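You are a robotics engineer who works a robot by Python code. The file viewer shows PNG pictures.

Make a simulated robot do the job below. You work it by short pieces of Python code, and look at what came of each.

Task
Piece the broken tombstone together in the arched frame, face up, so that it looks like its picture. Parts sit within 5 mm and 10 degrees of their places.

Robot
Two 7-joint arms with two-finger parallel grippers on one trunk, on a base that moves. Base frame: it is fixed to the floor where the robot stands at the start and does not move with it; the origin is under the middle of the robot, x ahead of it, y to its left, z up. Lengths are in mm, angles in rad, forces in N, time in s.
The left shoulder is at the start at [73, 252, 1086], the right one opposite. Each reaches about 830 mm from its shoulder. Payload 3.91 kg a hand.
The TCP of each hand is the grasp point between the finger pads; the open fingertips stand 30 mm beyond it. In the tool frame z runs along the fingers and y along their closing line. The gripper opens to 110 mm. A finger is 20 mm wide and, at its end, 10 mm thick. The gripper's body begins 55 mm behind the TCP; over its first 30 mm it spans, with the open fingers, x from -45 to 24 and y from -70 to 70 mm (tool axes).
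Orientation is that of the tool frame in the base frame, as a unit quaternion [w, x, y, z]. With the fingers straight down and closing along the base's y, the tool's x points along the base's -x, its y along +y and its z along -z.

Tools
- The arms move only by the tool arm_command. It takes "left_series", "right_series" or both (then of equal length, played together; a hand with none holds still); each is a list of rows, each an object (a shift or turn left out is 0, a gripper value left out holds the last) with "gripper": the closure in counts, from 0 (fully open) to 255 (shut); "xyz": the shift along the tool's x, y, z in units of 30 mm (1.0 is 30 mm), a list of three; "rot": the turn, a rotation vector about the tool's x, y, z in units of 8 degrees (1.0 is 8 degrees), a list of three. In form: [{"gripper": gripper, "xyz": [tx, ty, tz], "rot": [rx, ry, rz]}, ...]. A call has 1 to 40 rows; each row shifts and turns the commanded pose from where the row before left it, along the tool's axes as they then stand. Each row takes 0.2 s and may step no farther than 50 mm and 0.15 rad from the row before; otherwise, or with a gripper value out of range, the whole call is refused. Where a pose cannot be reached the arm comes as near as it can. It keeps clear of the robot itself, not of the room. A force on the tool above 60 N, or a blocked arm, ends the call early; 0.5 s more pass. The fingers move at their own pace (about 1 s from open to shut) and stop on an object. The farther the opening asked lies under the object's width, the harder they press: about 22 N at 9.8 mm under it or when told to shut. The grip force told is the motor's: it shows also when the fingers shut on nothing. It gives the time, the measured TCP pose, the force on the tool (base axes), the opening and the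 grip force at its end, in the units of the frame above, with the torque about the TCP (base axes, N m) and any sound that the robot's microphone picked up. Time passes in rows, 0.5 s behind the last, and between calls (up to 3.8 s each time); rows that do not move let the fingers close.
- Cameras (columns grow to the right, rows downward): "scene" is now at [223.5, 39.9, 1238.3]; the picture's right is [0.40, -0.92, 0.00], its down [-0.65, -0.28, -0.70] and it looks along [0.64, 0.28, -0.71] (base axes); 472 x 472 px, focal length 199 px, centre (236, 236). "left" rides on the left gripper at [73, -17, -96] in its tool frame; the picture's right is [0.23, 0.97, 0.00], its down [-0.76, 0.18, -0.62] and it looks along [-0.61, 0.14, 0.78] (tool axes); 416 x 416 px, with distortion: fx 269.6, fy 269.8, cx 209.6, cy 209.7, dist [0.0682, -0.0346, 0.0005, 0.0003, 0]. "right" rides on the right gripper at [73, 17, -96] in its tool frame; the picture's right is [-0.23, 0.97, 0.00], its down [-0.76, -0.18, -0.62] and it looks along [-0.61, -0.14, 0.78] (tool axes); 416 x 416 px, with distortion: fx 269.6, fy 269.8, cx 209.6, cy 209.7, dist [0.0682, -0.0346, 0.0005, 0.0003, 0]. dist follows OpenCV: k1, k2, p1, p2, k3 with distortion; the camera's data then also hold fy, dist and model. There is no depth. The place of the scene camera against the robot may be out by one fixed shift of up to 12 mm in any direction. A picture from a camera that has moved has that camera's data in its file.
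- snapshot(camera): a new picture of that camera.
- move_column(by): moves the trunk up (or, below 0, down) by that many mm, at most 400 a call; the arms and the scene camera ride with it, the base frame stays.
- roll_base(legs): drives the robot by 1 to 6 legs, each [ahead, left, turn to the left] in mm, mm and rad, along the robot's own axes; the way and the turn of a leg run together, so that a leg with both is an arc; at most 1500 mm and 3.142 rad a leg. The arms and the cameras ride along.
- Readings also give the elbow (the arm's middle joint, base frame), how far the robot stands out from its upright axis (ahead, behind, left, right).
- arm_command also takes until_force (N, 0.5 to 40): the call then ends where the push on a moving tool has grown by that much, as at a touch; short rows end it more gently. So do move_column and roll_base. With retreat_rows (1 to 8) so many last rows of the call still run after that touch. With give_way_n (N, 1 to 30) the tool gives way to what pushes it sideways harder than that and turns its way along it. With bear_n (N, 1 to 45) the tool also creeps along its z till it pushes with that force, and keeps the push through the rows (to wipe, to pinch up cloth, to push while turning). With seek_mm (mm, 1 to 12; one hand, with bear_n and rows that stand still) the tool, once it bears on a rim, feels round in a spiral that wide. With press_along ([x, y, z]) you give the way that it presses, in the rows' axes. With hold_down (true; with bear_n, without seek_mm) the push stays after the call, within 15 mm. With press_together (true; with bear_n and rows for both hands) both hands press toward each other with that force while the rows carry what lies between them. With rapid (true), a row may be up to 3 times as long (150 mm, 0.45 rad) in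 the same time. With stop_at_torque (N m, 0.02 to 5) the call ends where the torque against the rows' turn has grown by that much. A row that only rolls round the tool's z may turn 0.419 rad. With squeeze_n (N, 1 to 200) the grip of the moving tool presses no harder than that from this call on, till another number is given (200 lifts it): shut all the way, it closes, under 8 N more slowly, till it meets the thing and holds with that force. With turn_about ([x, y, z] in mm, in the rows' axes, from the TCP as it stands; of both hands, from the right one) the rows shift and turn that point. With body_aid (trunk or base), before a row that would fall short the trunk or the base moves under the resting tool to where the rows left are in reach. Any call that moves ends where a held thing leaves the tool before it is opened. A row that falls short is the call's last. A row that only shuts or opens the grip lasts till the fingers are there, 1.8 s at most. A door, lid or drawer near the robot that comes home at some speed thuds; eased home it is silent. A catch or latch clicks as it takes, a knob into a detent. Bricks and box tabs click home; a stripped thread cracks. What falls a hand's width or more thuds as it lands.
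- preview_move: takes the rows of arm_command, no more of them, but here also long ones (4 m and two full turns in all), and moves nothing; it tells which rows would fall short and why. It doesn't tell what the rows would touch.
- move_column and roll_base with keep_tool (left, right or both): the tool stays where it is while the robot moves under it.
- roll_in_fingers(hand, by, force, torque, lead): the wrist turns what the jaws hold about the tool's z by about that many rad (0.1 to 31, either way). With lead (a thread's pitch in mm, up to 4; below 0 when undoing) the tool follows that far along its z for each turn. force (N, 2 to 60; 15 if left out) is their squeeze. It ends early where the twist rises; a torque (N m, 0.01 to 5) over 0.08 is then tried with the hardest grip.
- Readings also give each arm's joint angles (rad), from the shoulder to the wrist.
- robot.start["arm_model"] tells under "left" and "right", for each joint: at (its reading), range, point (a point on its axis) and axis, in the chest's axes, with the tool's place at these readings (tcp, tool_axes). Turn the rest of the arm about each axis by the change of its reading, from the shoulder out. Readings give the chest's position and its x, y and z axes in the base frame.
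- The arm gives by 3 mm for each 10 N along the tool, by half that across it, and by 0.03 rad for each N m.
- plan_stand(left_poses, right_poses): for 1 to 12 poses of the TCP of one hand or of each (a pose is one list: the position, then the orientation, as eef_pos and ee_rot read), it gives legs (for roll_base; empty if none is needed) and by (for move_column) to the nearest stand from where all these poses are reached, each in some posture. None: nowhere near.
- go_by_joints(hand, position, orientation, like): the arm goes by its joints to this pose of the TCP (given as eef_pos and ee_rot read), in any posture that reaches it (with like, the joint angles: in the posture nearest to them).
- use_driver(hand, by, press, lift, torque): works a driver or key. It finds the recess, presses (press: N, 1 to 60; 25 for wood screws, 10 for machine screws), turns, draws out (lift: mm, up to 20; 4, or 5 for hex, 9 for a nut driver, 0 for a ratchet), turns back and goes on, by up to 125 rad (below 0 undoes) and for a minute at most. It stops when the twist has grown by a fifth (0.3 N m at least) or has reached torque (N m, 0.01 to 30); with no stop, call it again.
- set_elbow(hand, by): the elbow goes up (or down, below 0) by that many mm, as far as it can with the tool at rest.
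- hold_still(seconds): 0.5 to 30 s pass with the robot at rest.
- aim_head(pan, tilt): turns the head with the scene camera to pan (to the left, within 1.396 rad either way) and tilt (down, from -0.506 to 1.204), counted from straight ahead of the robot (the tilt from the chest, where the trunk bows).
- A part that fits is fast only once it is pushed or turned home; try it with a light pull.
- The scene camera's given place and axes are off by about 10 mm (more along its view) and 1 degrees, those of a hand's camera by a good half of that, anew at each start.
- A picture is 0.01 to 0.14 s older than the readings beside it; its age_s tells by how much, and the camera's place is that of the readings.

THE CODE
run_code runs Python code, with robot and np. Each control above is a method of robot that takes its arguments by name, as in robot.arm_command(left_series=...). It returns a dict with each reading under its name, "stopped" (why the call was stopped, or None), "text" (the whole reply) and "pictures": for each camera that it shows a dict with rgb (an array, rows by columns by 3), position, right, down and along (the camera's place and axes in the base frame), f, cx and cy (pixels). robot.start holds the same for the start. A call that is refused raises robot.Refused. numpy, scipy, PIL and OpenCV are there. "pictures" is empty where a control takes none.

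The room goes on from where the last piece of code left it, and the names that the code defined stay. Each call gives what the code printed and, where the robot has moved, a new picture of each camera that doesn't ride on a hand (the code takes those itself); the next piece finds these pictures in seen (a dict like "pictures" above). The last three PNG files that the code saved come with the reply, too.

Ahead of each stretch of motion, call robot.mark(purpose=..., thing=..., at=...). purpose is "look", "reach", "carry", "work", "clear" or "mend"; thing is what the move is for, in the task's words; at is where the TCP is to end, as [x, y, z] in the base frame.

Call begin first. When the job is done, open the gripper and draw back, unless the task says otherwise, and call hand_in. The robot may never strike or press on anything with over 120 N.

Request:
begin()

```text
The code runs in /workdir/runs/start0.
clock: 0.0
left_eef_pos: [376.3, 322.1, 1097.6]
left_ee_rot: [0.0, 0.0, 1.0, -0.001]
left_wrist_force: [0.1, 0.7, 0.4]
left_wrist_torque: [-0.02, 0.03, 0.02]
left_finger_gap: 110.2
left_grasp_force: 0.0
left_joint angles: [0.309, 2.147, 0.637, 2.098, -0.913, 1.566, -2.363]
left_elbow: [140.0, 520.1, 1270.0]
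right_eef_pos: [497.7, -16.7, 1105.3]
right_ee_rot: [0.0, 0.0, 1.0, 0.0]
right_wrist_force: [0.0, 0.1, 0.4]
right_wrist_torque: [0.0, 0.03, 0.02]
right_finger_gap: 109.8
right_grasp_force: 0.2
right_joint angles: [2.353, 0.173, -1.26, 1.396, -1.379, 1.953, -1.843]
right_elbow: [393.4, -278.9, 1174.5]
trunk travel left (down, up): [-350.0, 164.0]
robot x, y, heading: [1.2, 0.7, 0.003]
stands out: [544.0, 306.0, 602.0, 353.0]
chest position: [55.9, -0.5, 1096.3]
chest axes: [[0.8595, 0.0, -0.5112], [0.0, 1.0, 0.0], [0.5112, 0.0, 0.8595]]
head pan, tilt: [0.41, 0.794]
at 0 s; pictures: scene
```

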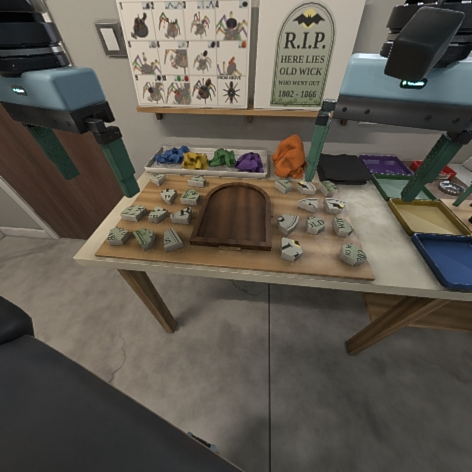

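```python
import numpy as np, cv2, json
from PIL import Image
print({k:(v if k not in('pictures','arm_model','text') else '...') for k,v in robot.start.items()})
print(robot.start['arm_model'])
P={}
for c in ['scene','left','right']:
    r=robot.snapshot(camera=c)
    p=r['pictures'][c]; P[c]=p
    print(c,{k:v for k,v in p.items() if k!='rgb'})
def up(a,s): return cv2.resize(a,None,fx=s,fy=s,interpolation=cv2.INTER_CUBIC)
Image.fromarray(up(P['scene']['rgb'][130:300,70:400],4)).save('s.png')
Image.fromarray(up(P['left']['rgb'],2)).save('l.png')
Image.fromarray(up(P['right']['rgb'],2)).save('r.png')
```

```text
{'stopped': None, 'text': '...', 'clock': 0.0, 'left_eef_pos': [376.3, 322.1, 1097.6], 'left_ee_rot': [0.0, 0.0, 1.0, -0.001], 'left_wrist_force': [0.1, 0.7, 0.4], 'left_wrist_torque': [-0.02, 0.03, 0.02], 'left_finger_gap': 110.2, 'left_grasp_force': 0.0, 'left_joint angles': [0.309, 2.147, 0.637, 2.098, -0.913, 1.566, -2.363], 'left_elbow': [140.0, 520.1, 1270.0], 'right_eef_pos': [497.7, -16.7, 1105.3], 'right_ee_rot': [0.0, 0.0, 1.0, 0.0], 'right_wrist_force': [0.0, 0.1, 0.4], 'right_wrist_torque': [0.0, 0.03, 0.02], 'right_finger_gap': 109.8, 'right_grasp_force': 0.2, 'right_joint angles': [2.353, 0.173, -1.26, 1.396, -1.379, 1.953, -1.843], 'right_elbow': [393.4, -278.9, 1174.5], 'trunk travel left (down, up)': [-350.0, 164.0], 'robot x, y, heading': [1.2, 0.7, 0.003], 'stands out': [544.0, 306.0, 602.0, 353.0], 'chest position': [55.9, -0.5, 1096.3], 'chest axes': [[0.8595, 0.0, -0.5112], [0.0, 1.0, 0.0], [0.5112, 0.0, 0.8595]], 'head pan, tilt': [0.41, 0.794], 'pictures': '...', 'arm_model': '...'}
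{'left': {'at': [0.3084, 2.14728, 0.63687, 2.09876, -0.91211, 1.56556, -2.363], 'range': [[-1.15192, 2.96706], [-0.40143, 2.56563], [-2.56563, 2.56563], [0.03491, 2.51327], [-2.86234, 2.86234], [-2.00713, 2.00713], [-3.00197, 3.00197]], 'point': [[20.0, 182.0, 0.0], [20.0, 252.0, 0.0], [3.5, 335.7, 51.9], [-16.6, 521.3, 194.4], [48.8, 469.1, 254.1], [177.1, 322.4, 329.2], [205.2, 322.3, 281.9]], 'axis': [[0.0, -1.0, 0.0], [0.9528, 0.0, 0.3035], [0.1654, -0.8384, -0.5194], [0.7712, 0.4382, -0.4618], [-0.6144, 0.7023, -0.3595], [0.6039, 0.7118, 0.3586], [-0.511, 0.0005, 0.8596]], 'slides': [False, False, False, False, False, False, False], 'tcp': [274.2, 322.3, 165.9], 'tool_axes': [[-0.8596, 0.0002, -0.511], [0.0004, 1.0, -0.0003], [0.511, -0.0005, -0.8596]]}, 'right': {'at': [2.35288, 0.17279, -1.26013, 1.39661, -1.37916, 1.95267, -1.84272], 'range': [[-1.15192, 2.96706], [-0.40143, 2.56563], [-2.56563, 2.56563], [0.03491, 2.51327], [-2.86234, 2.86234], [-2.00713, 2.00713], [-3.00197, 3.00197]], 'point': [[20.0, -182.0, 0.0], [20.0, -252.0, 0.0], [89.8, -269.2, 69.3], [249.6, -281.1, 241.0], [273.1, -203.2, 303.8], [278.0, -16.4, 397.3], [306.1, -16.4, 350.0]], 'axis': [[0.0, -1.0, 0.0], [0.7047, 0.0, -0.7095], [0.6989, -0.1719, 0.6942], [-0.7083, -0.3012, 0.6385], [0.0233, 0.8939, 0.4476], [-0.8276, 0.2685, -0.493], [0.5118, 0.0, -0.8591]], 'slides': [False, False, False, False, False, False, False], 'tcp': [375.2, -16.4, 234.1], 'tool_axes': [[-0.8591, -0.0001, -0.5118], [-0.0001, 1.0, -0.0001], [0.5118, 0.0, -0.8591]]}}
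scene {'position': array([ 223.5,   39.9, 1238.3]), 'right': array([ 0.3987, -0.9171,  0.    ]), 'down': array([-0.6538, -0.2842, -0.7013]), 'along': array([ 0.6432,  0.2796, -0.7129]), 'f': 198.6, 'cx': 236.0, 'cy': 236.0, 'age_s': 0.032}
left {'position': array([ 304.1,  304.9, 1194.5]), 'right': array([-2.278e-01,  9.737e-01, -4.000e-04]), 'down': array([0.7616, 0.1785, 0.6229]), 'along': array([ 0.6066,  0.1416, -0.7823]), 'f': 269.6, 'cx': 209.6, 'cy': 209.7, 'fy': 269.8, 'dist': array([ 0.0682, -0.0346,  0.0005,  0.0003,  0.    ]), 'model': 'radial', 'age_s': 0.034}
right {'position': array([4.254e+02, 7.000e-01, 1.200e+03]), 'right': array([ 0.2268,  0.974 , -0.0014]), 'down': array([ 0.7617, -0.1766,  0.6235]), 'along': array([ 0.607 , -0.1425, -0.7819]), 'f': 269.6, 'cx': 209.6, 'cy': 209.7, 'fy': 269.8, 'dist': array([ 0.0682, -0.0346,  0.0005,  0.0003,  0.    ]), 'model': 'radial', 'age_s': 0.028}
at 0 s; pictures: s.png, l.png, r.png
```

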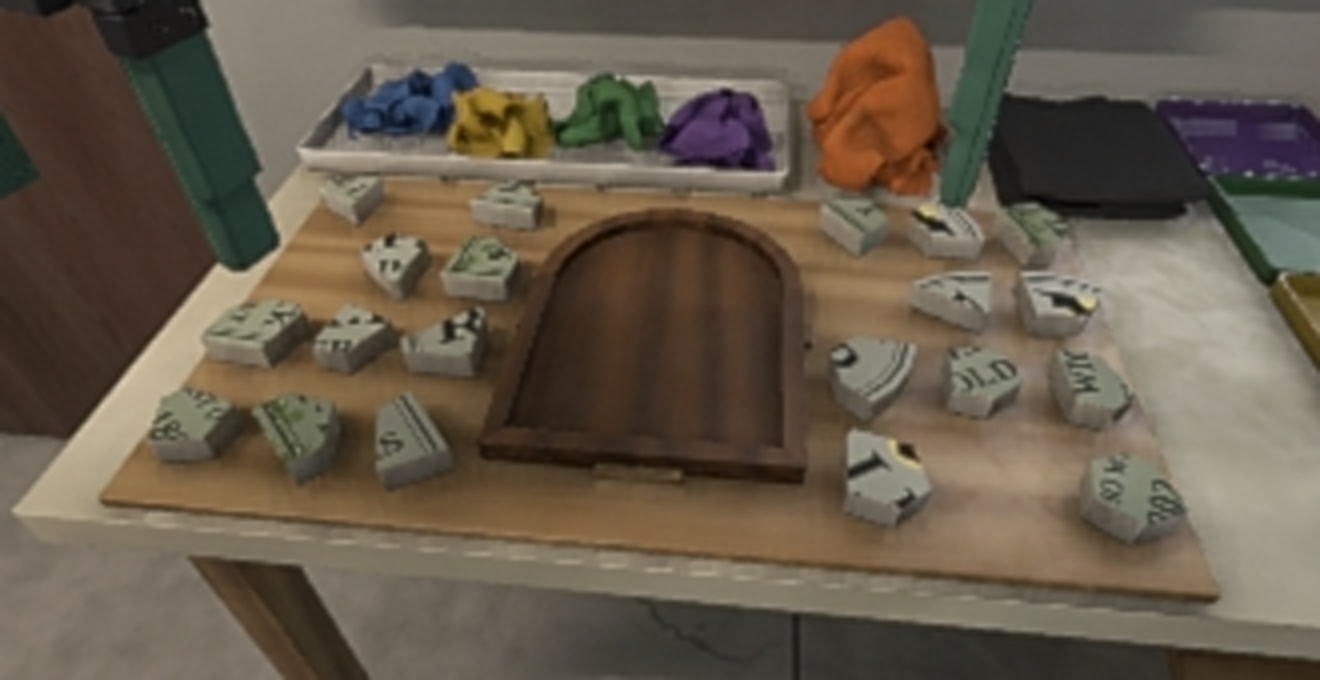

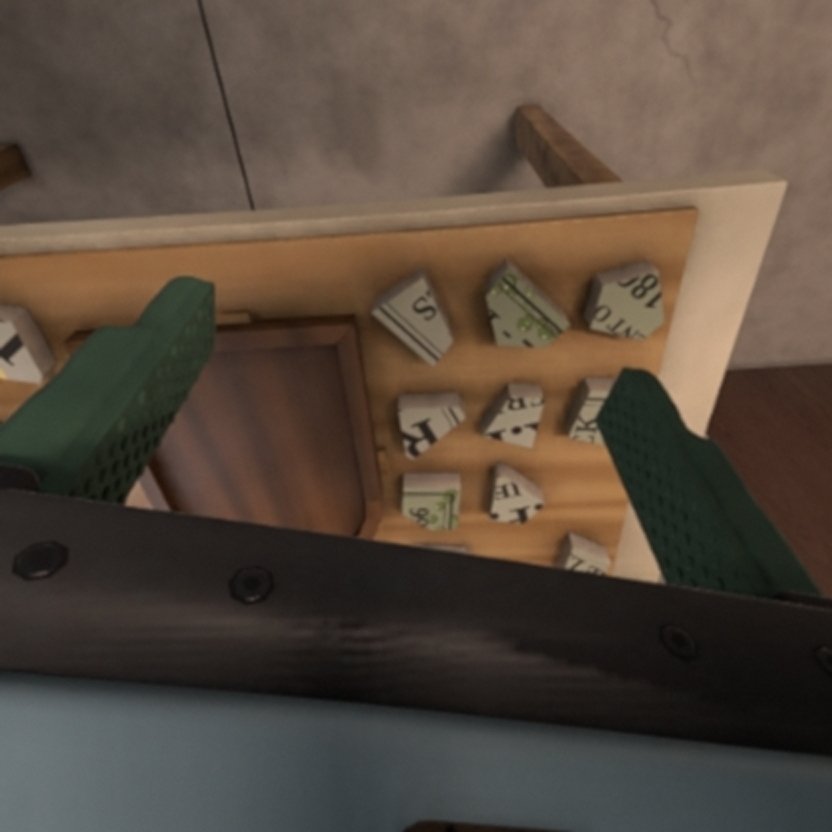

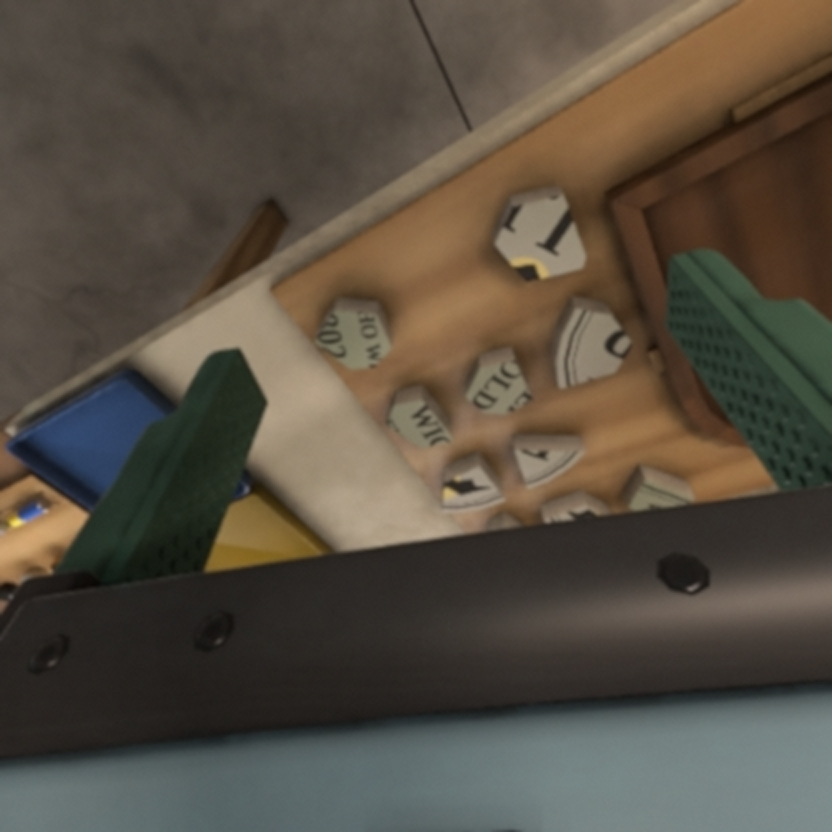

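```python
def snap(c,n=6):
    ims=[]
    for i in range(n):
        p=robot.snapshot(camera=c)['pictures'][c]
        ims.append(p['rgb'].astype(np.float32))
    p=dict(p); p['rgb']=np.mean(ims,0); p['sd']=float(np.std(ims,0).mean())
    return p
def u8(a): return np.clip(a,0,255).astype(np.uint8)
def save(a,n): Image.fromarray(u8(a)).save(n)
S0=snap('scene',12); L0=snap('left',12); R0=snap('right',12)
print(S0['sd'],L0['sd'],R0['sd'])
r=robot.snapshot(camera='scene'); print(r['text'])
save(up(S0['rgb'][0:125,245:365],8),'s.png')
save(up(S0['rgb'],2),'s2.png')
```

```text
0.7248018980026245 3.1928610801696777 3.768021583557129
taken
at 0 s; pictures: s.png, s2.png
```

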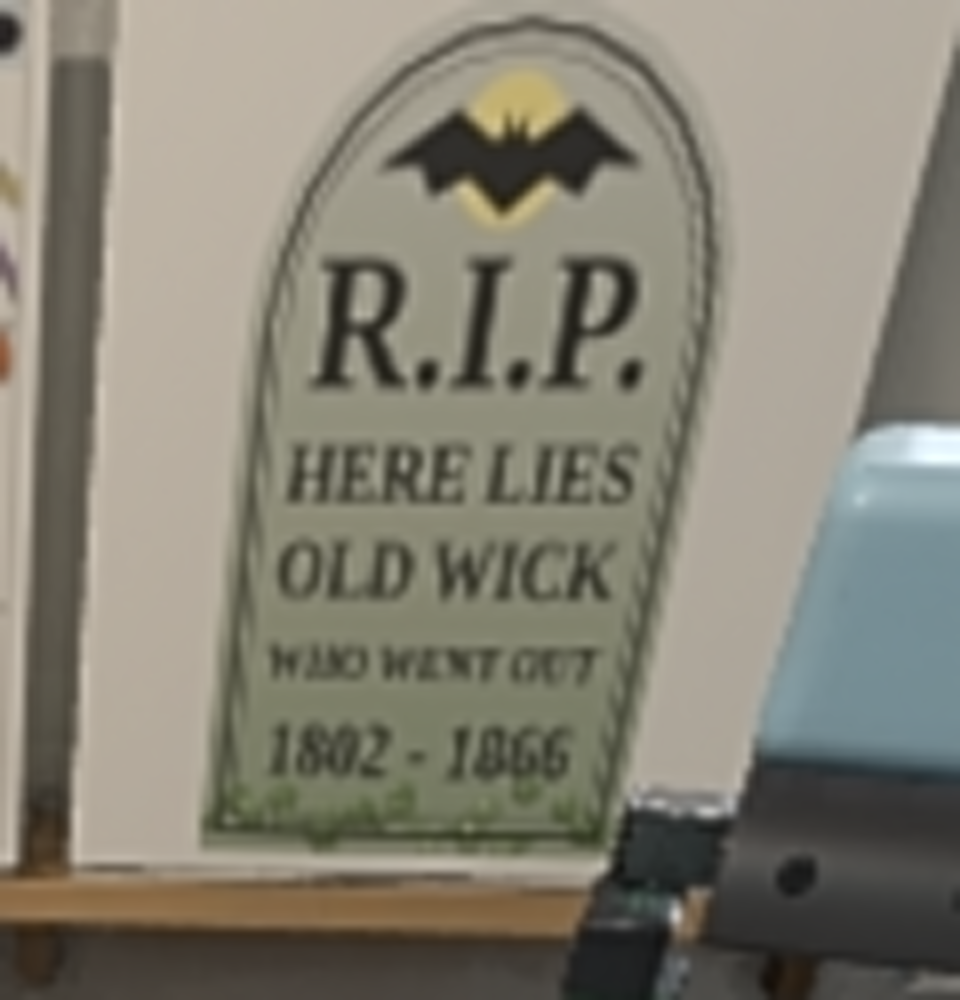

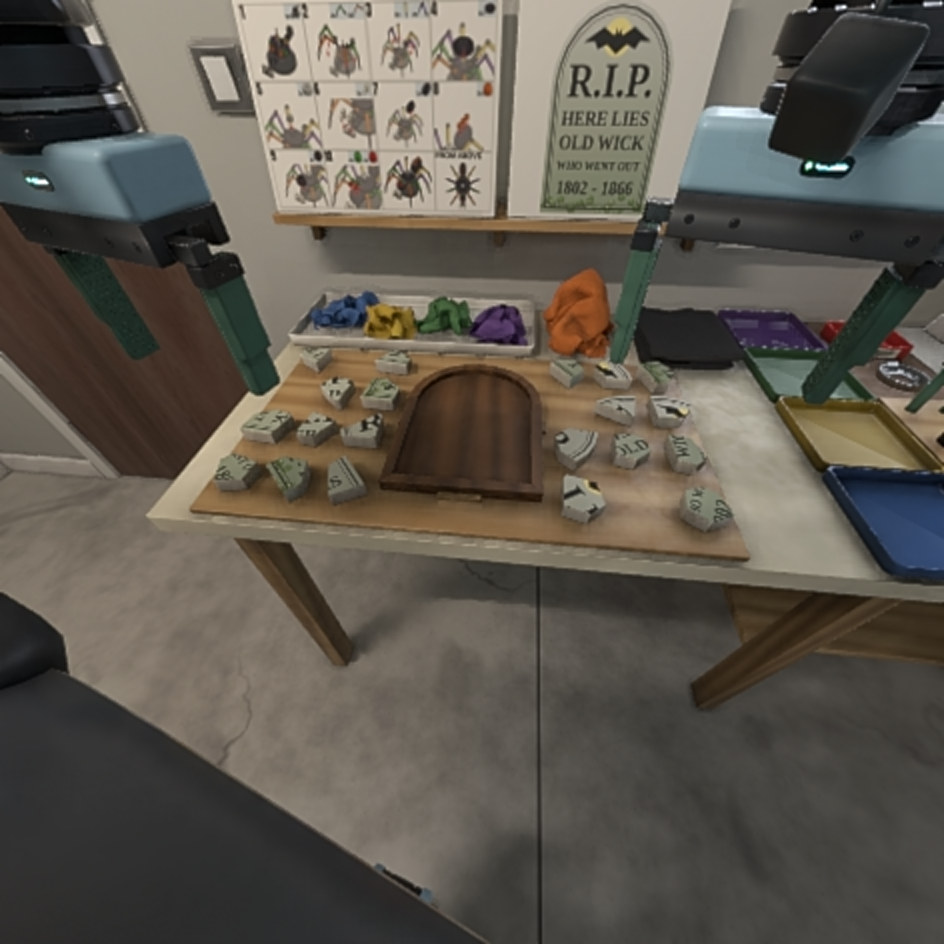

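```python
def KD(p):
    K=np.array([[p['f'],0,p['cx']],[0,p.get('fy',p['f']),p['cy']],[0,0,1.]])
    return K,np.array(p.get('dist',np.zeros(5)),float)
def Rm(p):
    M=np.array([p['right'],p['down'],p['along']],float)
    U,_,Vt=np.linalg.svd(M); return U@Vt
def proj(p,X):
    X=np.asarray(X,float); sh=X.shape[:-1]
    c=(X.reshape(-1,3)-p['position'])@Rm(p).T
    x=c[:,0]/c[:,2]; y=c[:,1]/c[:,2]
    K,d=KD(p); r2=x*x+y*y
    r2c=np.minimum(r2,2.0)
    k=1+d[0]*r2c+d[1]*r2c**2
    xd=x*k+2*d[2]*x*y+d[3]*(r2+2*x*x); yd=y*k+d[2]*(r2+2*y*y)+2*d[3]*x*y
    uv=np.stack([K[0,0]*xd+K[0,2],K[1,1]*yd+K[1,2]],1)
    uv[c[:,2]<=0]=-1e4
    return uv.reshape(sh+(2,))
def ray(p,uv):
    uv=np.asarray(uv,float).reshape(-1,1,2); K,d=KD(p)
    n=cv2.undistortPoints(uv,K,d).reshape(-1,2)
    v=np.c_[n,np.ones(len(n))]@Rm(p)
    return v/np.linalg.norm(v,axis=1,keepdims=True)
def onz(p,uv,z):
    v=ray(p,uv); t=(z-p['position'][2])/v[:,2]
    return p['position']+v*t[:,None]
def tri(obs):
    A=np.zeros((3,3));b=np.zeros(3)
    for p,uv in obs:
        v=ray(p,uv)[0]; M=np.eye(3)-np.outer(v,v); A+=M; b+=M@p['position']
    X=np.linalg.solve(A,b)
    return X,[np.round(proj(p,X)-np.array(uv),1) for p,uv in obs]
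def s4(u,v): return ((u+.5)/4-.5+70,(v+.5)/4-.5+130)
def h2(u,v): return ((u+.5)/2-.5,(v+.5)/2-.5)
print('board FL',tri([(S0,s4(102,498)),(L0,h2(697,210))]))
print('board FR',tri([(S0,s4(1219,597)),(R0,h2(272,290))]))
print('frame FL',tri([(S0,s4(481,445)),(L0,h2(355,322))]))
print('frame FR',tri([(S0,s4(805,468)),(R0,h2(609,196)),(L0,h2(68,341))]))
print('table FL',tri([(S0,s4(14,512)),(L0,h2(786,182))]))
print('S piece',tri([(S0,s4(412,391)),(L0,h2(433,366))]))
```

```text
board FL (array([374.36340906, 497.48852631, 845.42474016]), [array([-0.5,  0.3]), array([-0.8,  0.9])])
board FR (array([ 552.98527327, -132.87320891,  872.59175818]), [array([-2.7, -0.7]), array([-3.8,  0.6])])
frame FL (array([504.17085134, 300.7468044 , 845.33726069]), [array([-1.3,  1.8]), array([-1.6,  3.7])])
frame FR (array([562.81843206,  95.49376825, 846.6961856 ]), [array([-2.2,  3.7]), array([3.5, 7.2]), array([-5.6,  0.1])])
table FL (array([347.27846256, 543.38788996, 841.07404554]), [array([ 0.2, -0.1]), array([ 0.4, -0.4])])
S piece (array([518.23179326, 362.65818363, 860.24404825]), [array([-1.2,  1.7]), array([-1.5,  3.4])])
at 0 s; pictures: none, as the robot has not moved
```

```python
def ortho(p,z,x0,x1,y0,y1,s,T=None):
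    # image up = +x, image left = +y ; T: optional 2D (origin, angle)
    xs=x1-(np.arange(int((x1-x0)*s))+.5)/s; ys=y1-(np.arange(int((y1-y0)*s))+.5)/s
    X,Y=np.meshgrid(xs,ys,indexing='ij')
    if T is not None:
        c,sn=np.cos(T[2]),np.sin(T[2]); X,Y=T[0]+c*X-sn*Y,T[1]+sn*X+c*Y
    uv=proj(p,np.stack([X,Y,np.full_like(X,z)],-1)).astype(np.float32)
    return cv2.remap(p['rgb'].astype(np.float32),uv[...,0],uv[...,1],cv2.INTER_CUBIC)
for n,p in [('s',S0),('l',L0),('r',R0)]:
    save(ortho(p,865,330,980,-200,620,1.6),n+'.png')
```

```text
at 0 s; pictures: s.png, l.png, r.png
```

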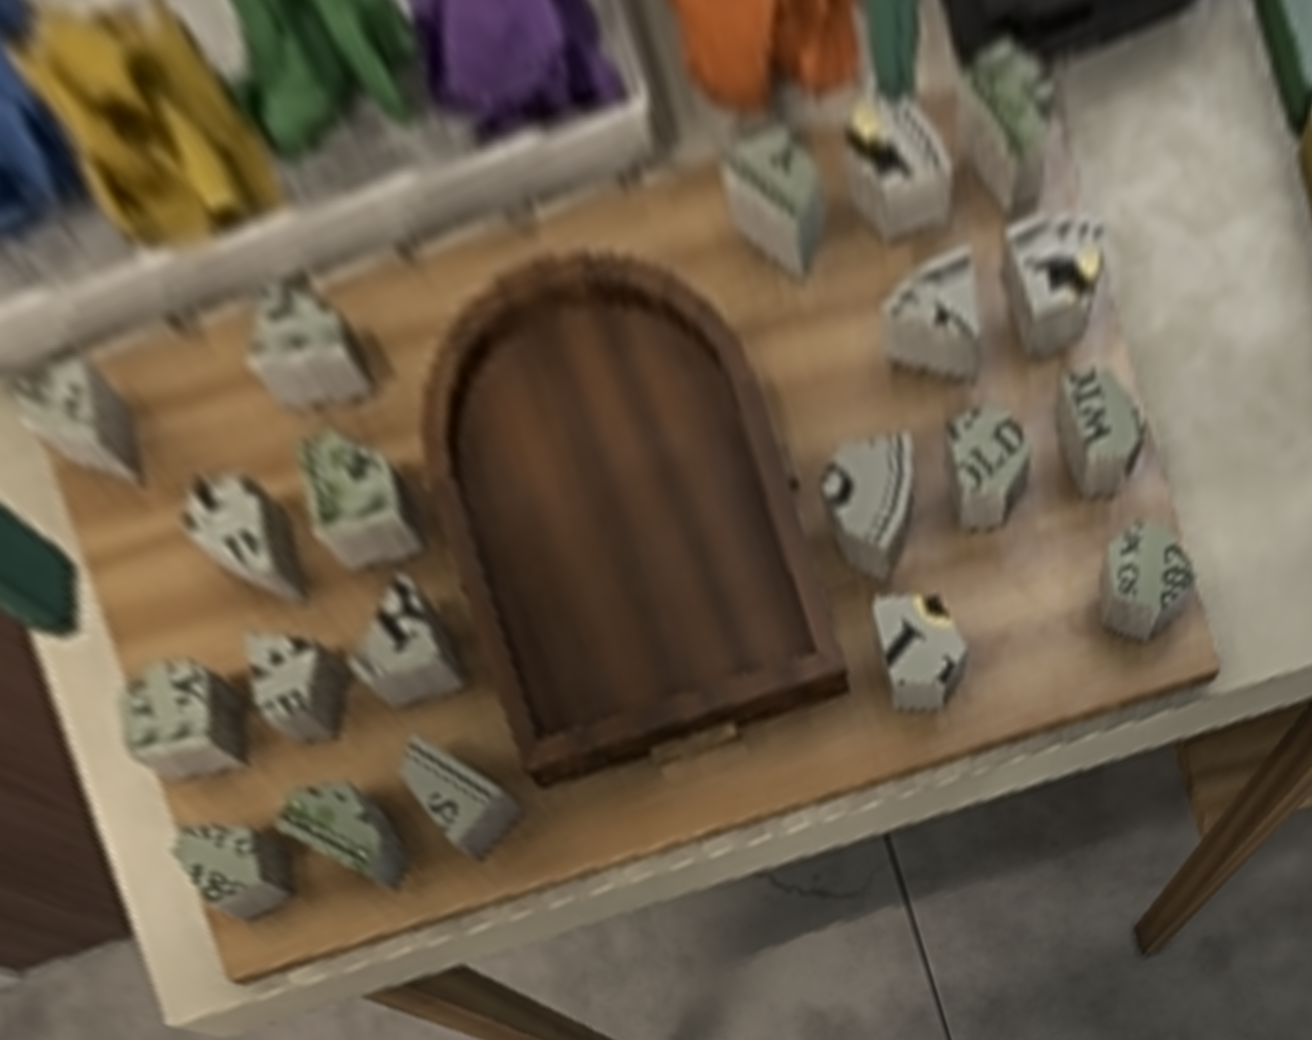

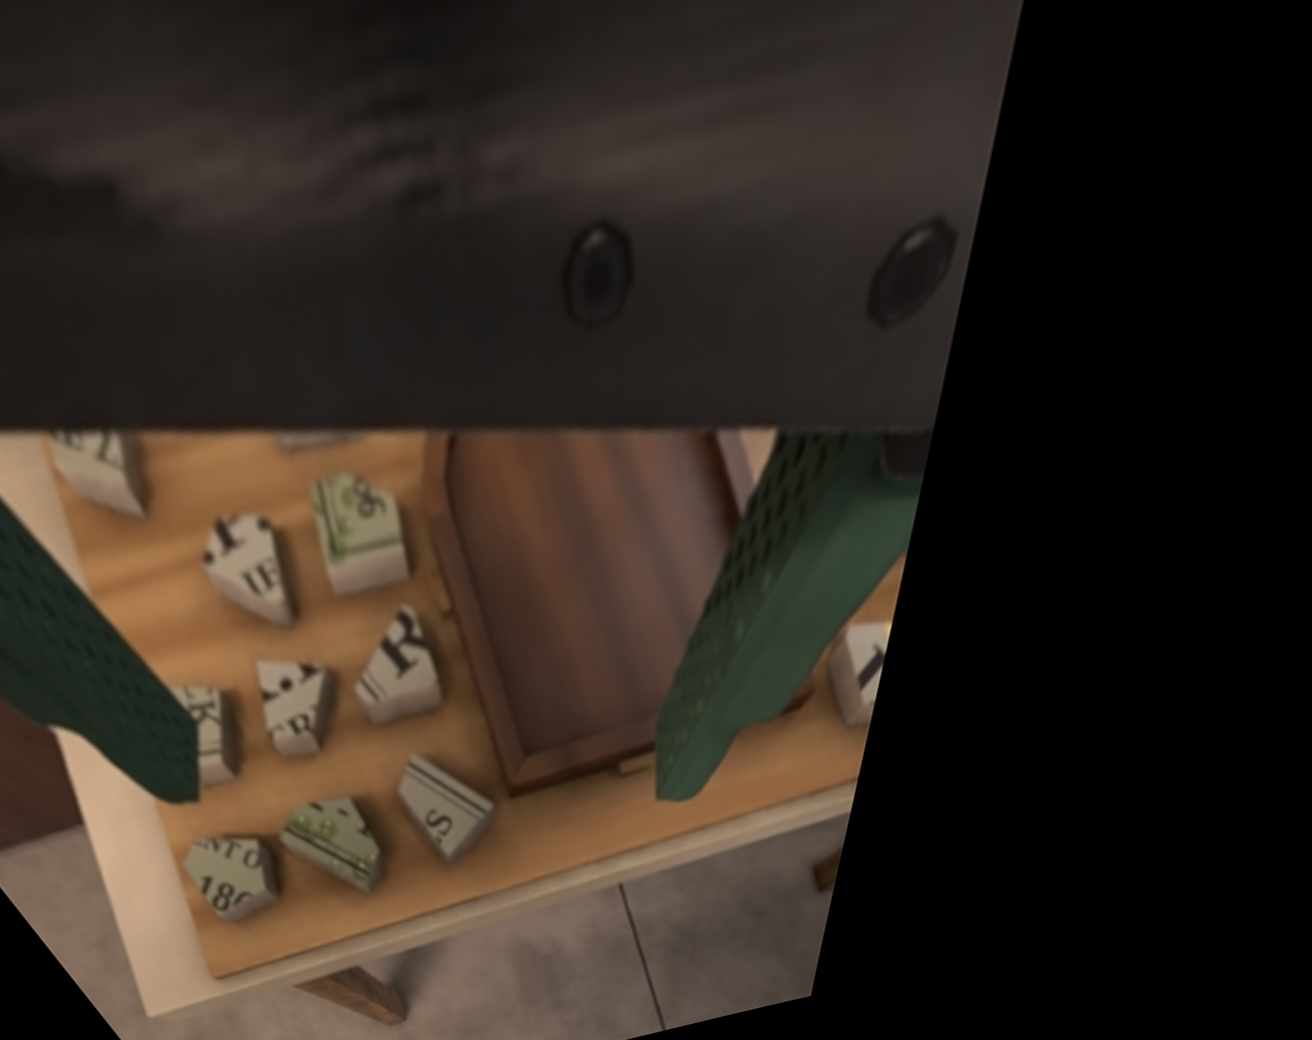

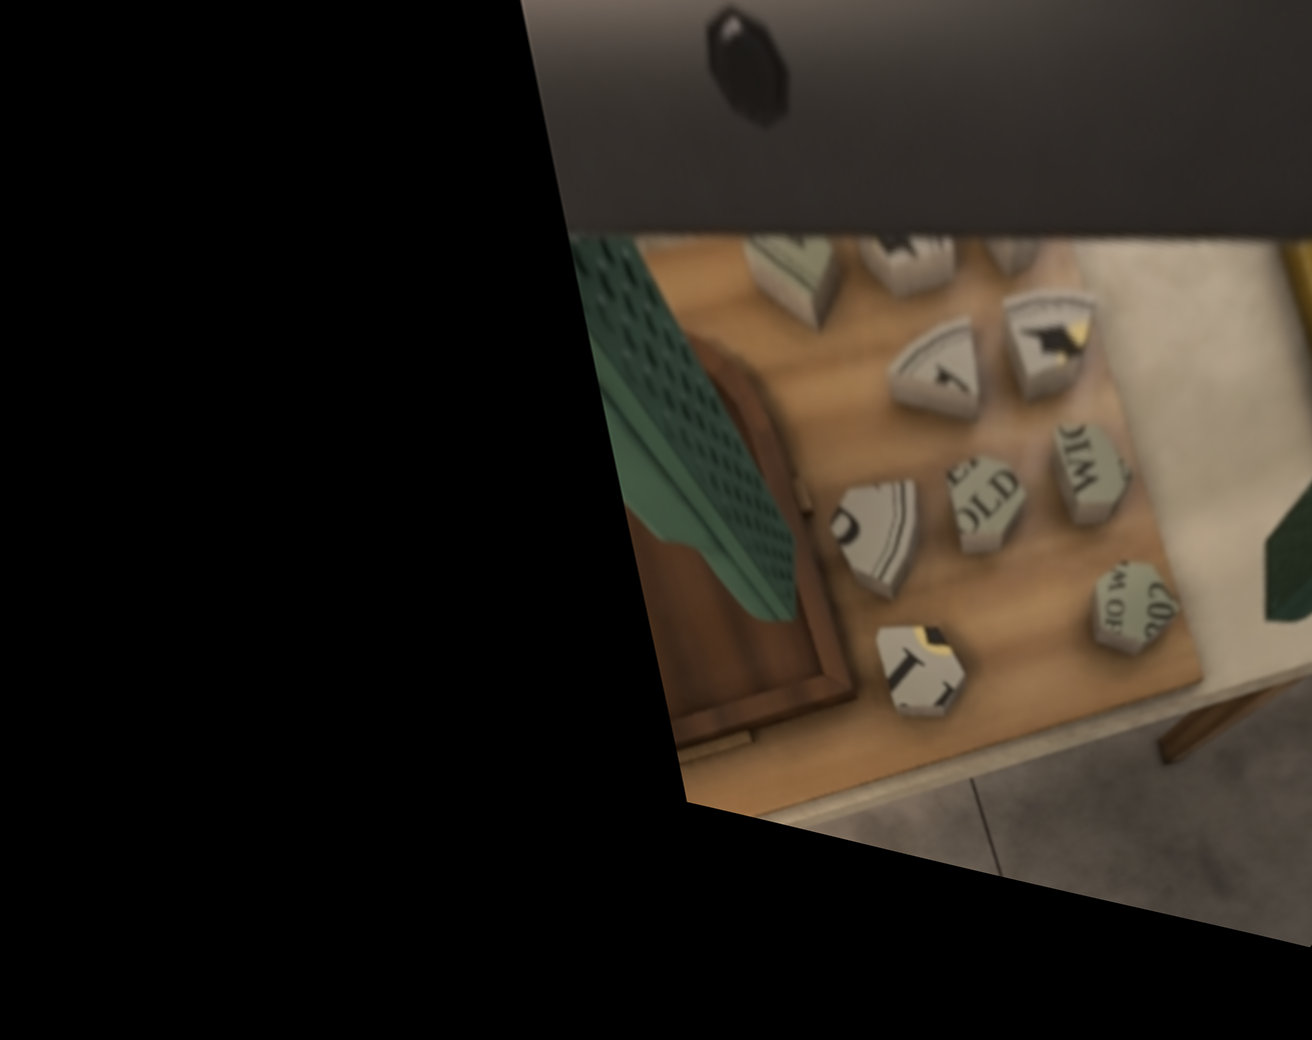

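```python
import time, os
print(os.cpu_count())
from scipy.spatial.transform import Rotation as Rot
def Rdown(yaw):  # yaw 0: tool x = -x base, y = +y
    return Rot.from_euler('z',yaw).as_matrix()@np.diag([-1.,1,-1])
def q_of(R):
    q=Rot.from_matrix(R).as_quat(); return [float(q[3]),float(q[0]),float(q[1]),float(q[2])]
def R_of(q): return Rot.from_quat([q[1],q[2],q[3],q[0]]).as_matrix()
def pose(p,yaw): return [float(v) for v in p]+q_of(Rdown(yaw))
lp=[pose(p,0.29) for p in [(720,580,900),(430,480,900),(770,420,900),(780,250,900),(540,130,900),(740,150,900)]]
rp=[pose(p,0.29) for p in [(900,-20,900),(590,-95,900),(850,130,900),(780,250,900),(510,270,900),(720,320,900)]]
r=robot.plan_stand(left_poses=lp,right_poses=rp); print(r['text'])
AM=robot.start['arm_model']
def fk(h,q):
    m=AM[h]; T=np.eye(4); pts=[];axs=[]
    for i in range(7):
        a=np.array(m['axis'][i]); a=a/np.linalg.norm(a); p=np.array(m['point'][i])
        pts.append(T[:3,:3]@p+T[:3,3]); axs.append(T[:3,:3]@a)
        R=Rot.from_rotvec(a*(q[i]-m['at'][i])).as_matrix(); E=np.eye(4);E[:3,:3]=R;E[:3,3]=p-R@p
        T=T@E
    return T[:3,:3]@np.array(m['tcp'])+T[:3,3], T[:3,:3]@np.array(m['tool_axes']).T, np.array(pts),np.array(axs)
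C=np.array(robot.start['chest axes']).T; c0=np.array(robot.start['chest position'])
for h in ['left','right']:
    p,R,pts,ax=fk(h,robot.start[h+'_joint angles']); print(C@p+c0,np.round(C@R,2)); print(np.round(pts@C.T+c0))
    print(np.round(fk(h,np.zeros(7))[2]),np.round(fk(h,np.zeros(7))[3],2),fk(h,np.zeros(7))[0])
```

```text
2
legs: [[225.0, 150.0, 0.0], [0.0, 0.0, 0.262]]
by: 100.0
[ 376.61065117  322.06650732 1099.05770832] [[-1. -0.  0.]
 [-0.  1. -0.]
 [-0. -0. -1.]]
[[  73.  182. 1086.]
 [  73.  252. 1086.]
 [  85.  335. 1139.]
 [ 141.  521. 1272.]
 [ 228.  469. 1290.]
 [ 376.  322. 1289.]
 [ 376.  322. 1234.]]
[[  20.  182.    0.]
 [  20.  252.    0.]
 [  20.  252. -100.]
 [  50.  252. -333.]
 [  20.  252. -431.]
 [  20.  252. -640.]
 [  20.  252. -695.]] [[ 0. -1.  0.]
 [ 1.  0. -0.]
 [-0. -0.  1.]
 [-0. -1.  0.]
 [ 0.  0.  1.]
 [-0. -1.  0.]
 [ 0.  0.  1.]] [  19.87004236  252.14613854 -829.94793329]
[ 498.18428945  -17.0755627  1105.83487253] [[-1.  0.  0.]
 [ 0.  1.  0.]
 [-0.  0. -1.]]
[[  73. -182. 1086.]
 [  73. -252. 1086.]
 [ 169. -270. 1110.]
 [ 394. -282. 1176.]
 [ 446. -204. 1218.]
 [ 498.  -17. 1296.]
 [ 498.  -17. 1241.]]
[[  20. -182.    0.]
 [  20. -252.    0.]
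 [  20. -252. -100.]
 [  50. -252. -333.]
 [  20. -252. -431.]
 [  20. -252. -640.]
 [  20. -252. -695.]] [[ 0. -1.  0.]
 [-1.  0.  0.]
 [-0.  0. -1.]
 [-0. -1. -0.]
 [-0. -0. -1.]
 [-0. -1. -0.]
 [-0.  0. -1.]] [  19.97207513 -252.09590979 -829.98102994]
at 0 s; pictures: scene
```

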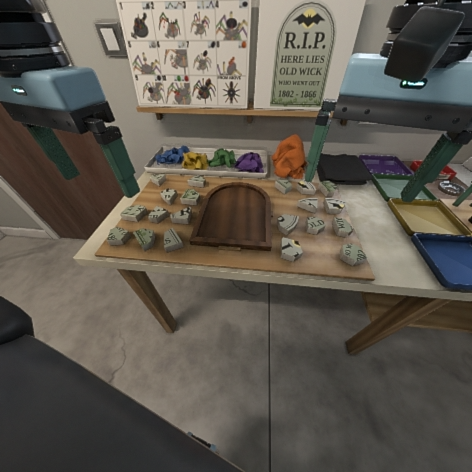

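```python
th=0.298
def uv_(X): 
    X=np.atleast_2d(X); return np.c_[X[:,0]*np.cos(th)+X[:,1]*np.sin(th),-X[:,0]*np.sin(th)+X[:,1]*np.cos(th),X[:,2]]
print('feet',uv_(onz(S0,[h2(343,664),h2(702,708)],0)))
print('left leg top',uv_(tri([(S0,h2(343,664)),(L0,h2(522,106))])[0]))
print('right foot',uv_(tri([(S0,h2(702,708)),(R0,h2(274,200))])[0]))
for z in (0,100,200,300): print('base bit',z,onz(S0,[h2(380,868),h2(432,897)],z))
for z in (0,200,400): print('shelf',z,uv_(onz(S0,[h2(744,640)],z)))
save(up(S0['rgb'][400:472,160:260],8)*2,'s.png')
```

```text
feet [[ 601.09609062  401.37587488    0.        ]
 [ 600.03899307 -623.22800575    0.        ]]
left leg top [[562.71180665 363.94110991 114.94190216]]
right foot [[ 519.91864711 -478.96826326  279.48428146]]
base bit 0 [[135.16681749 224.33051729   0.        ]
 [142.03700013  98.63614325   0.        ]]
base bit 100 [[142.30024093 209.4366695  100.        ]
 [148.61561597  93.8928546  100.        ]]
base bit 200 [[149.43366438 194.5428217  200.        ]
 [155.1942318   89.14956596 200.        ]]
base bit 300 [[156.56708782 179.6489739  300.        ]
 [161.77284763  84.40627732 300.        ]]
shelf 0 [[ 808.0524211  -806.39188489    0.        ]]
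shelf 200 [[ 713.94145469 -680.58849022  200.        ]]
shelf 400 [[ 619.83048828 -554.78509555  400.        ]]
at 0 s; pictures: s.png
```

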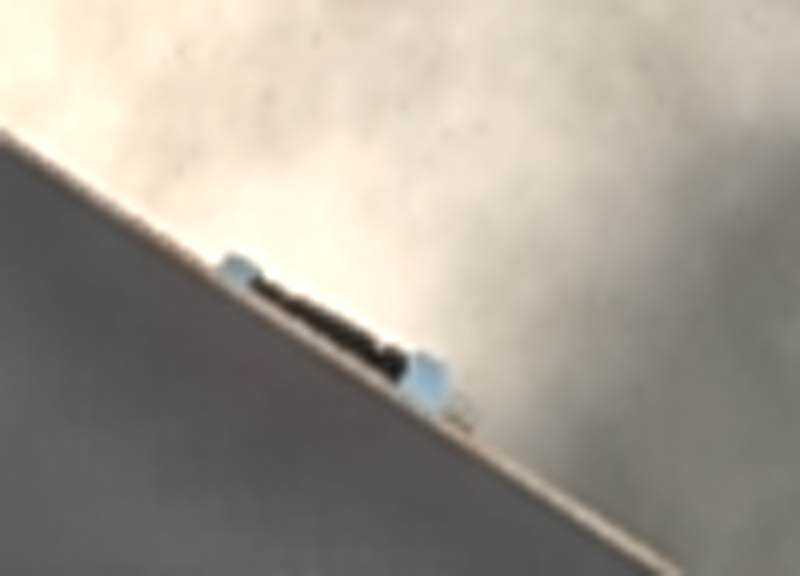

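```python
robot.mark(purpose="reach",thing="tombstone pieces and arched frame",at=[456,510,1098])
r=robot.roll_base(legs=[[203,63,0.296]]); print(r['text'])
r=robot.aim_head(pan=0.0,tilt=0.93); print(r['text'])
ST=r
```

```text
clock: 2.0
left_eef_pos: [460.3, 508.3, 1097.4]
left_ee_rot: [0.0, -0.145, 0.989, 0.0]
left_wrist_force: [0.7, 1.0, 0.2]
left_wrist_torque: [-0.02, -0.02, 0.01]
left_finger_gap: 110.2
left_grasp_force: 0.0
left_joint angles: [0.309, 2.147, 0.637, 2.1, -0.913, 1.566, -2.363]
left_elbow: [177.6, 631.2, 1269.1]
right_eef_pos: [674.9, 220.1, 1105.5]
right_ee_rot: [0.0, -0.145, 0.989, 0.001]
right_wrist_force: [-0.2, -0.4, -0.4]
right_wrist_torque: [0.0, 0.01, -0.02]
right_finger_gap: 109.8
right_grasp_force: 0.0
right_joint angles: [2.353, 0.173, -1.26, 1.396, -1.379, 1.953, -1.843]
right_elbow: [650.7, -63.6, 1177.5]
trunk travel left (down, up): [-350.0, 164.0]
robot x, y, heading: [191.6, 90.3, 0.3]
stands out: [544.0, 306.0, 602.0, 353.0]
chest position: [246.7, 108.3, 1096.0]
chest axes: [[0.8226, 0.2479, -0.5117], [-0.2887, 0.9574, -0.0002], [0.4899, 0.1479, 0.8591]]
head pan, tilt: [0.41, 0.794]
clock: 3.3
left_eef_pos: [459.9, 508.1, 1097.8]
left_ee_rot: [0.0, -0.145, 0.989, 0.0]
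left_wrist_force: [0.4, -0.6, -0.7]
left_wrist_torque: [0.04, -0.02, -0.03]
left_finger_gap: 110.2
left_grasp_force: 0.0
left_joint angles: [0.309, 2.147, 0.637, 2.1, -0.913, 1.566, -2.363]
left_elbow: [177.6, 631.2, 1269.1]
right_eef_pos: [674.7, 219.9, 1105.9]
right_ee_rot: [0.0, -0.145, 0.989, 0.001]
right_wrist_force: [-0.6, 0.0, -0.4]
right_wrist_torque: [-0.02, -0.01, 0.01]
right_finger_gap: 109.8
right_grasp_force: 0.0
right_joint angles: [2.353, 0.173, -1.26, 1.396, -1.379, 1.953, -1.843]
right_elbow: [650.7, -63.6, 1177.5]
trunk travel left (down, up): [-350.0, 164.0]
robot x, y, heading: [191.9, 90.5, 0.3]
stands out: [544.0, 306.0, 602.0, 353.0]
chest position: [246.5, 108.1, 1096.0]
chest axes: [[0.8228, 0.2484, -0.5112], [-0.289, 0.9573, 0.0], [0.4894, 0.1477, 0.8595]]
head pan, tilt: [0.0, 0.929]
at 3 s; pictures: scene
```

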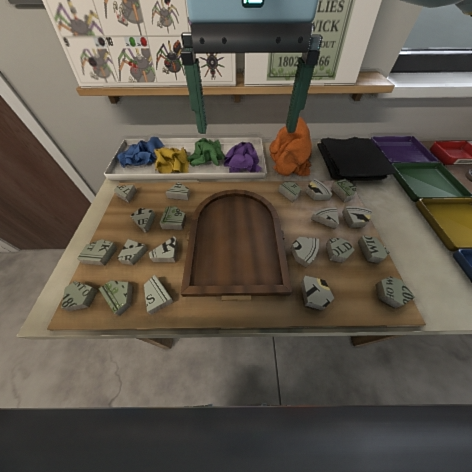

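```python
RW=Rot.from_euler('z',th).as_matrix()   # W -> base
def toW(p):
    p=dict(p)
    for k in ['position','right','down','along']: p[k]=RW.T@np.array(p[k],float)
    return p
def toB(X): return [round(float(v),1) for v in RW@np.array(X,float)]
def tcpW(r,h): return RW.T@np.array(r[h+'_eef_pos']), RW.T@R_of(r[h+'_ee_rot'])
V=[]
def view(c,n=8,tag=''):
    p=toW(snap(c,n)); p['cam']=c; p['tag']=tag; p['id']=len(V)
    if c!='scene': p['tcp'],p['Rt']=tcpW(ST,c); p['gap']=ST[c+'_finger_gap']; p['q']=ST[c+'_joint angles']
    V.append(p); return p
for p,c in [(S0,'scene'),(L0,'left'),(R0,'right')]:
    p=toW(p); p['cam']=c; p['tag']='start'; p['id']=len(V)
    if c!='scene': p['tcp'],p['Rt']=tcpW(robot.start,c); p['gap']=110
    V.append(p)
for c in ['scene','left','right']: view(c,12,'stand')
save(ortho(V[3],865,470,930,-340,420,1.8),'s.png')
save(np.hstack([up(V[4]['rgb'],2),up(V[5]['rgb'],2)]),'l.png')
for i in (1,2,4,5):
    p=V[i]; print(np.round(p['Rt'].T@(p['position']-p['tcp']),2), np.round(Rm(p)@p['Rt'],4).tolist())
print(tcpW(ST,'left'),tcpW(ST,'right'))
```

```text
[ 72.2  -17.39 -96.87] [[0.2278, 0.9737, -0.0015], [-0.7617, 0.1772, -0.6233], [-0.6066, 0.1432, 0.782]]
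[ 72.3  17.4 -94.7] [[-0.2268, 0.9739, 0.0014], [-0.7617, -0.1765, -0.6235], [-0.607, -0.1425, 0.7819]]
[ 71.97 -16.85 -96.5 ] [[0.2281, 0.9736, 0.0009], [-0.7606, 0.1788, -0.6242], [-0.6079, 0.1417, 0.7813]]
[ 74.15  16.36 -94.89] [[-0.2255, 0.9742, 0.0031], [-0.761, -0.1741, -0.6249], [-0.6083, -0.1433, 0.7807]]
(array([ 588.81289634,  350.67505344, 1097.8       ]), array([[-0.99997655,  0.00684877,  0.        ],
       [ 0.00684877,  0.99997655,  0.        ],
       [ 0.        ,  0.        , -1.        ]])) (array([ 709.52762155,   12.11008904, 1105.9       ]), array([[-9.99976503e-01,  6.84846729e-03,  3.03799202e-04],
       [ 6.84905501e-03,  9.99974589e-01,  1.97765441e-03],
       [-2.90247581e-04,  1.97968867e-03, -9.99997998e-01]]))
at 3 s; pictures: s.png, l.png
```

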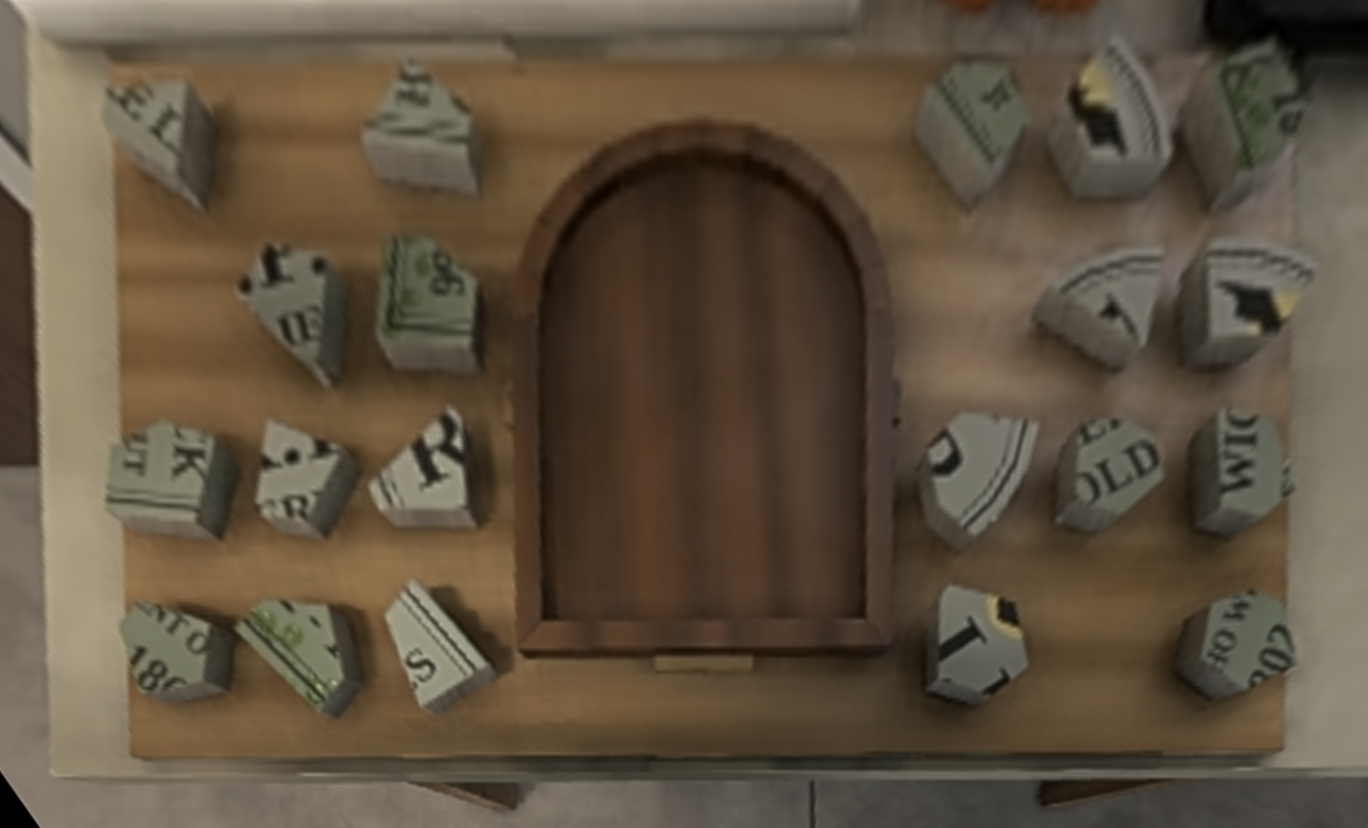

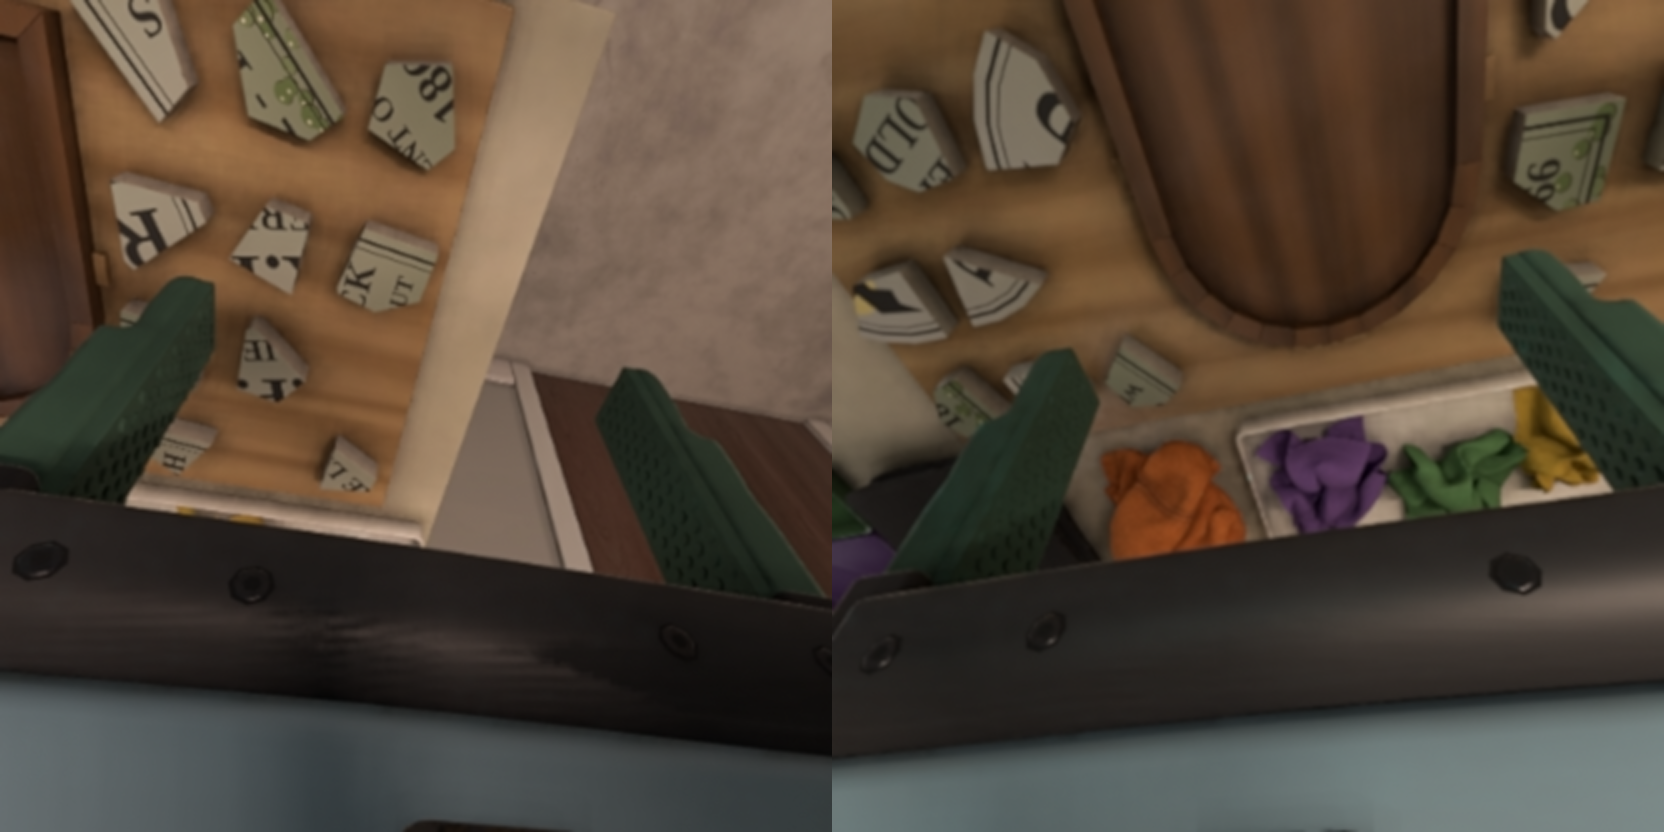

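```python
def yaw_of(R): return np.arctan2(-R[0,1],R[1,1])
def g2c(gap): return int(round(np.clip(255*(1-gap/110.),0,255)))
def rows_from(p0,R0,poses,grip=None):
    rows=[];p=np.array(p0,float);R=R0
    for i,(p1,R1) in enumerate(poses):
        d=R.T@(np.array(p1)-p); rv=Rot.from_matrix(R.T@R1).as_rotvec()
        row={'xyz':(d/30).tolist(),'rot':(rv/np.radians(8)).tolist()}
        if grip is not None and grip[i] is not None: row['gripper']=int(grip[i])
        rows.append(row); p=np.array(p1,float);R=R1
    return rows
def ease(n,a=0.3):
    t=np.linspace(0,1,401); v=np.minimum(1,np.minimum(t,1-t)/a+0.08); s=np.r_[0,np.cumsum((v[1:]+v[:-1])/2)]; s/=s[-1]
    return np.interp(np.arange(1,n+1)/n,t,s)
def line(p0,R0,p1,R1,n):
    rv=Rot.from_matrix(R0.T@R1).as_rotvec()
    return [(np.array(p0)+(np.array(p1)-p0)*s,R0@Rot.from_rotvec(rv*s).as_matrix()) for s in ease(n)]
pl,Rl=tcpW(ST,'left'); pr,Rr=tcpW(ST,'right')
rl=rows_from(pl,Rl,line(pl,Rl,[580,250,965],Rdown(-0.1),10))
rr=rows_from(pr,Rr,line(pr,Rr,[580,-175,965],Rdown(0.1),10))
r=robot.preview_move(left_series=rl,right_series=rr); print(r)
r=robot.preview_move(left_series=[{'xyz':[0,-3,0],'rot':[0,0,5]},{'xyz':[-30,0,0]}]); print(r['text'])
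```

```text
{'stopped': None, 'text': 'every row is in reach', 'every row is in reach': '', 'pictures': {}}
left hand would fall short: row 2 (row 2: joint 2 at its end (1 is at the shoulder); short by 764.0 mm and 0.0 rad; no clear posture reaches the last pose from here; with body_aid the robot looks for a place from which the rows are in reach)
at 3 s; pictures: scene
```

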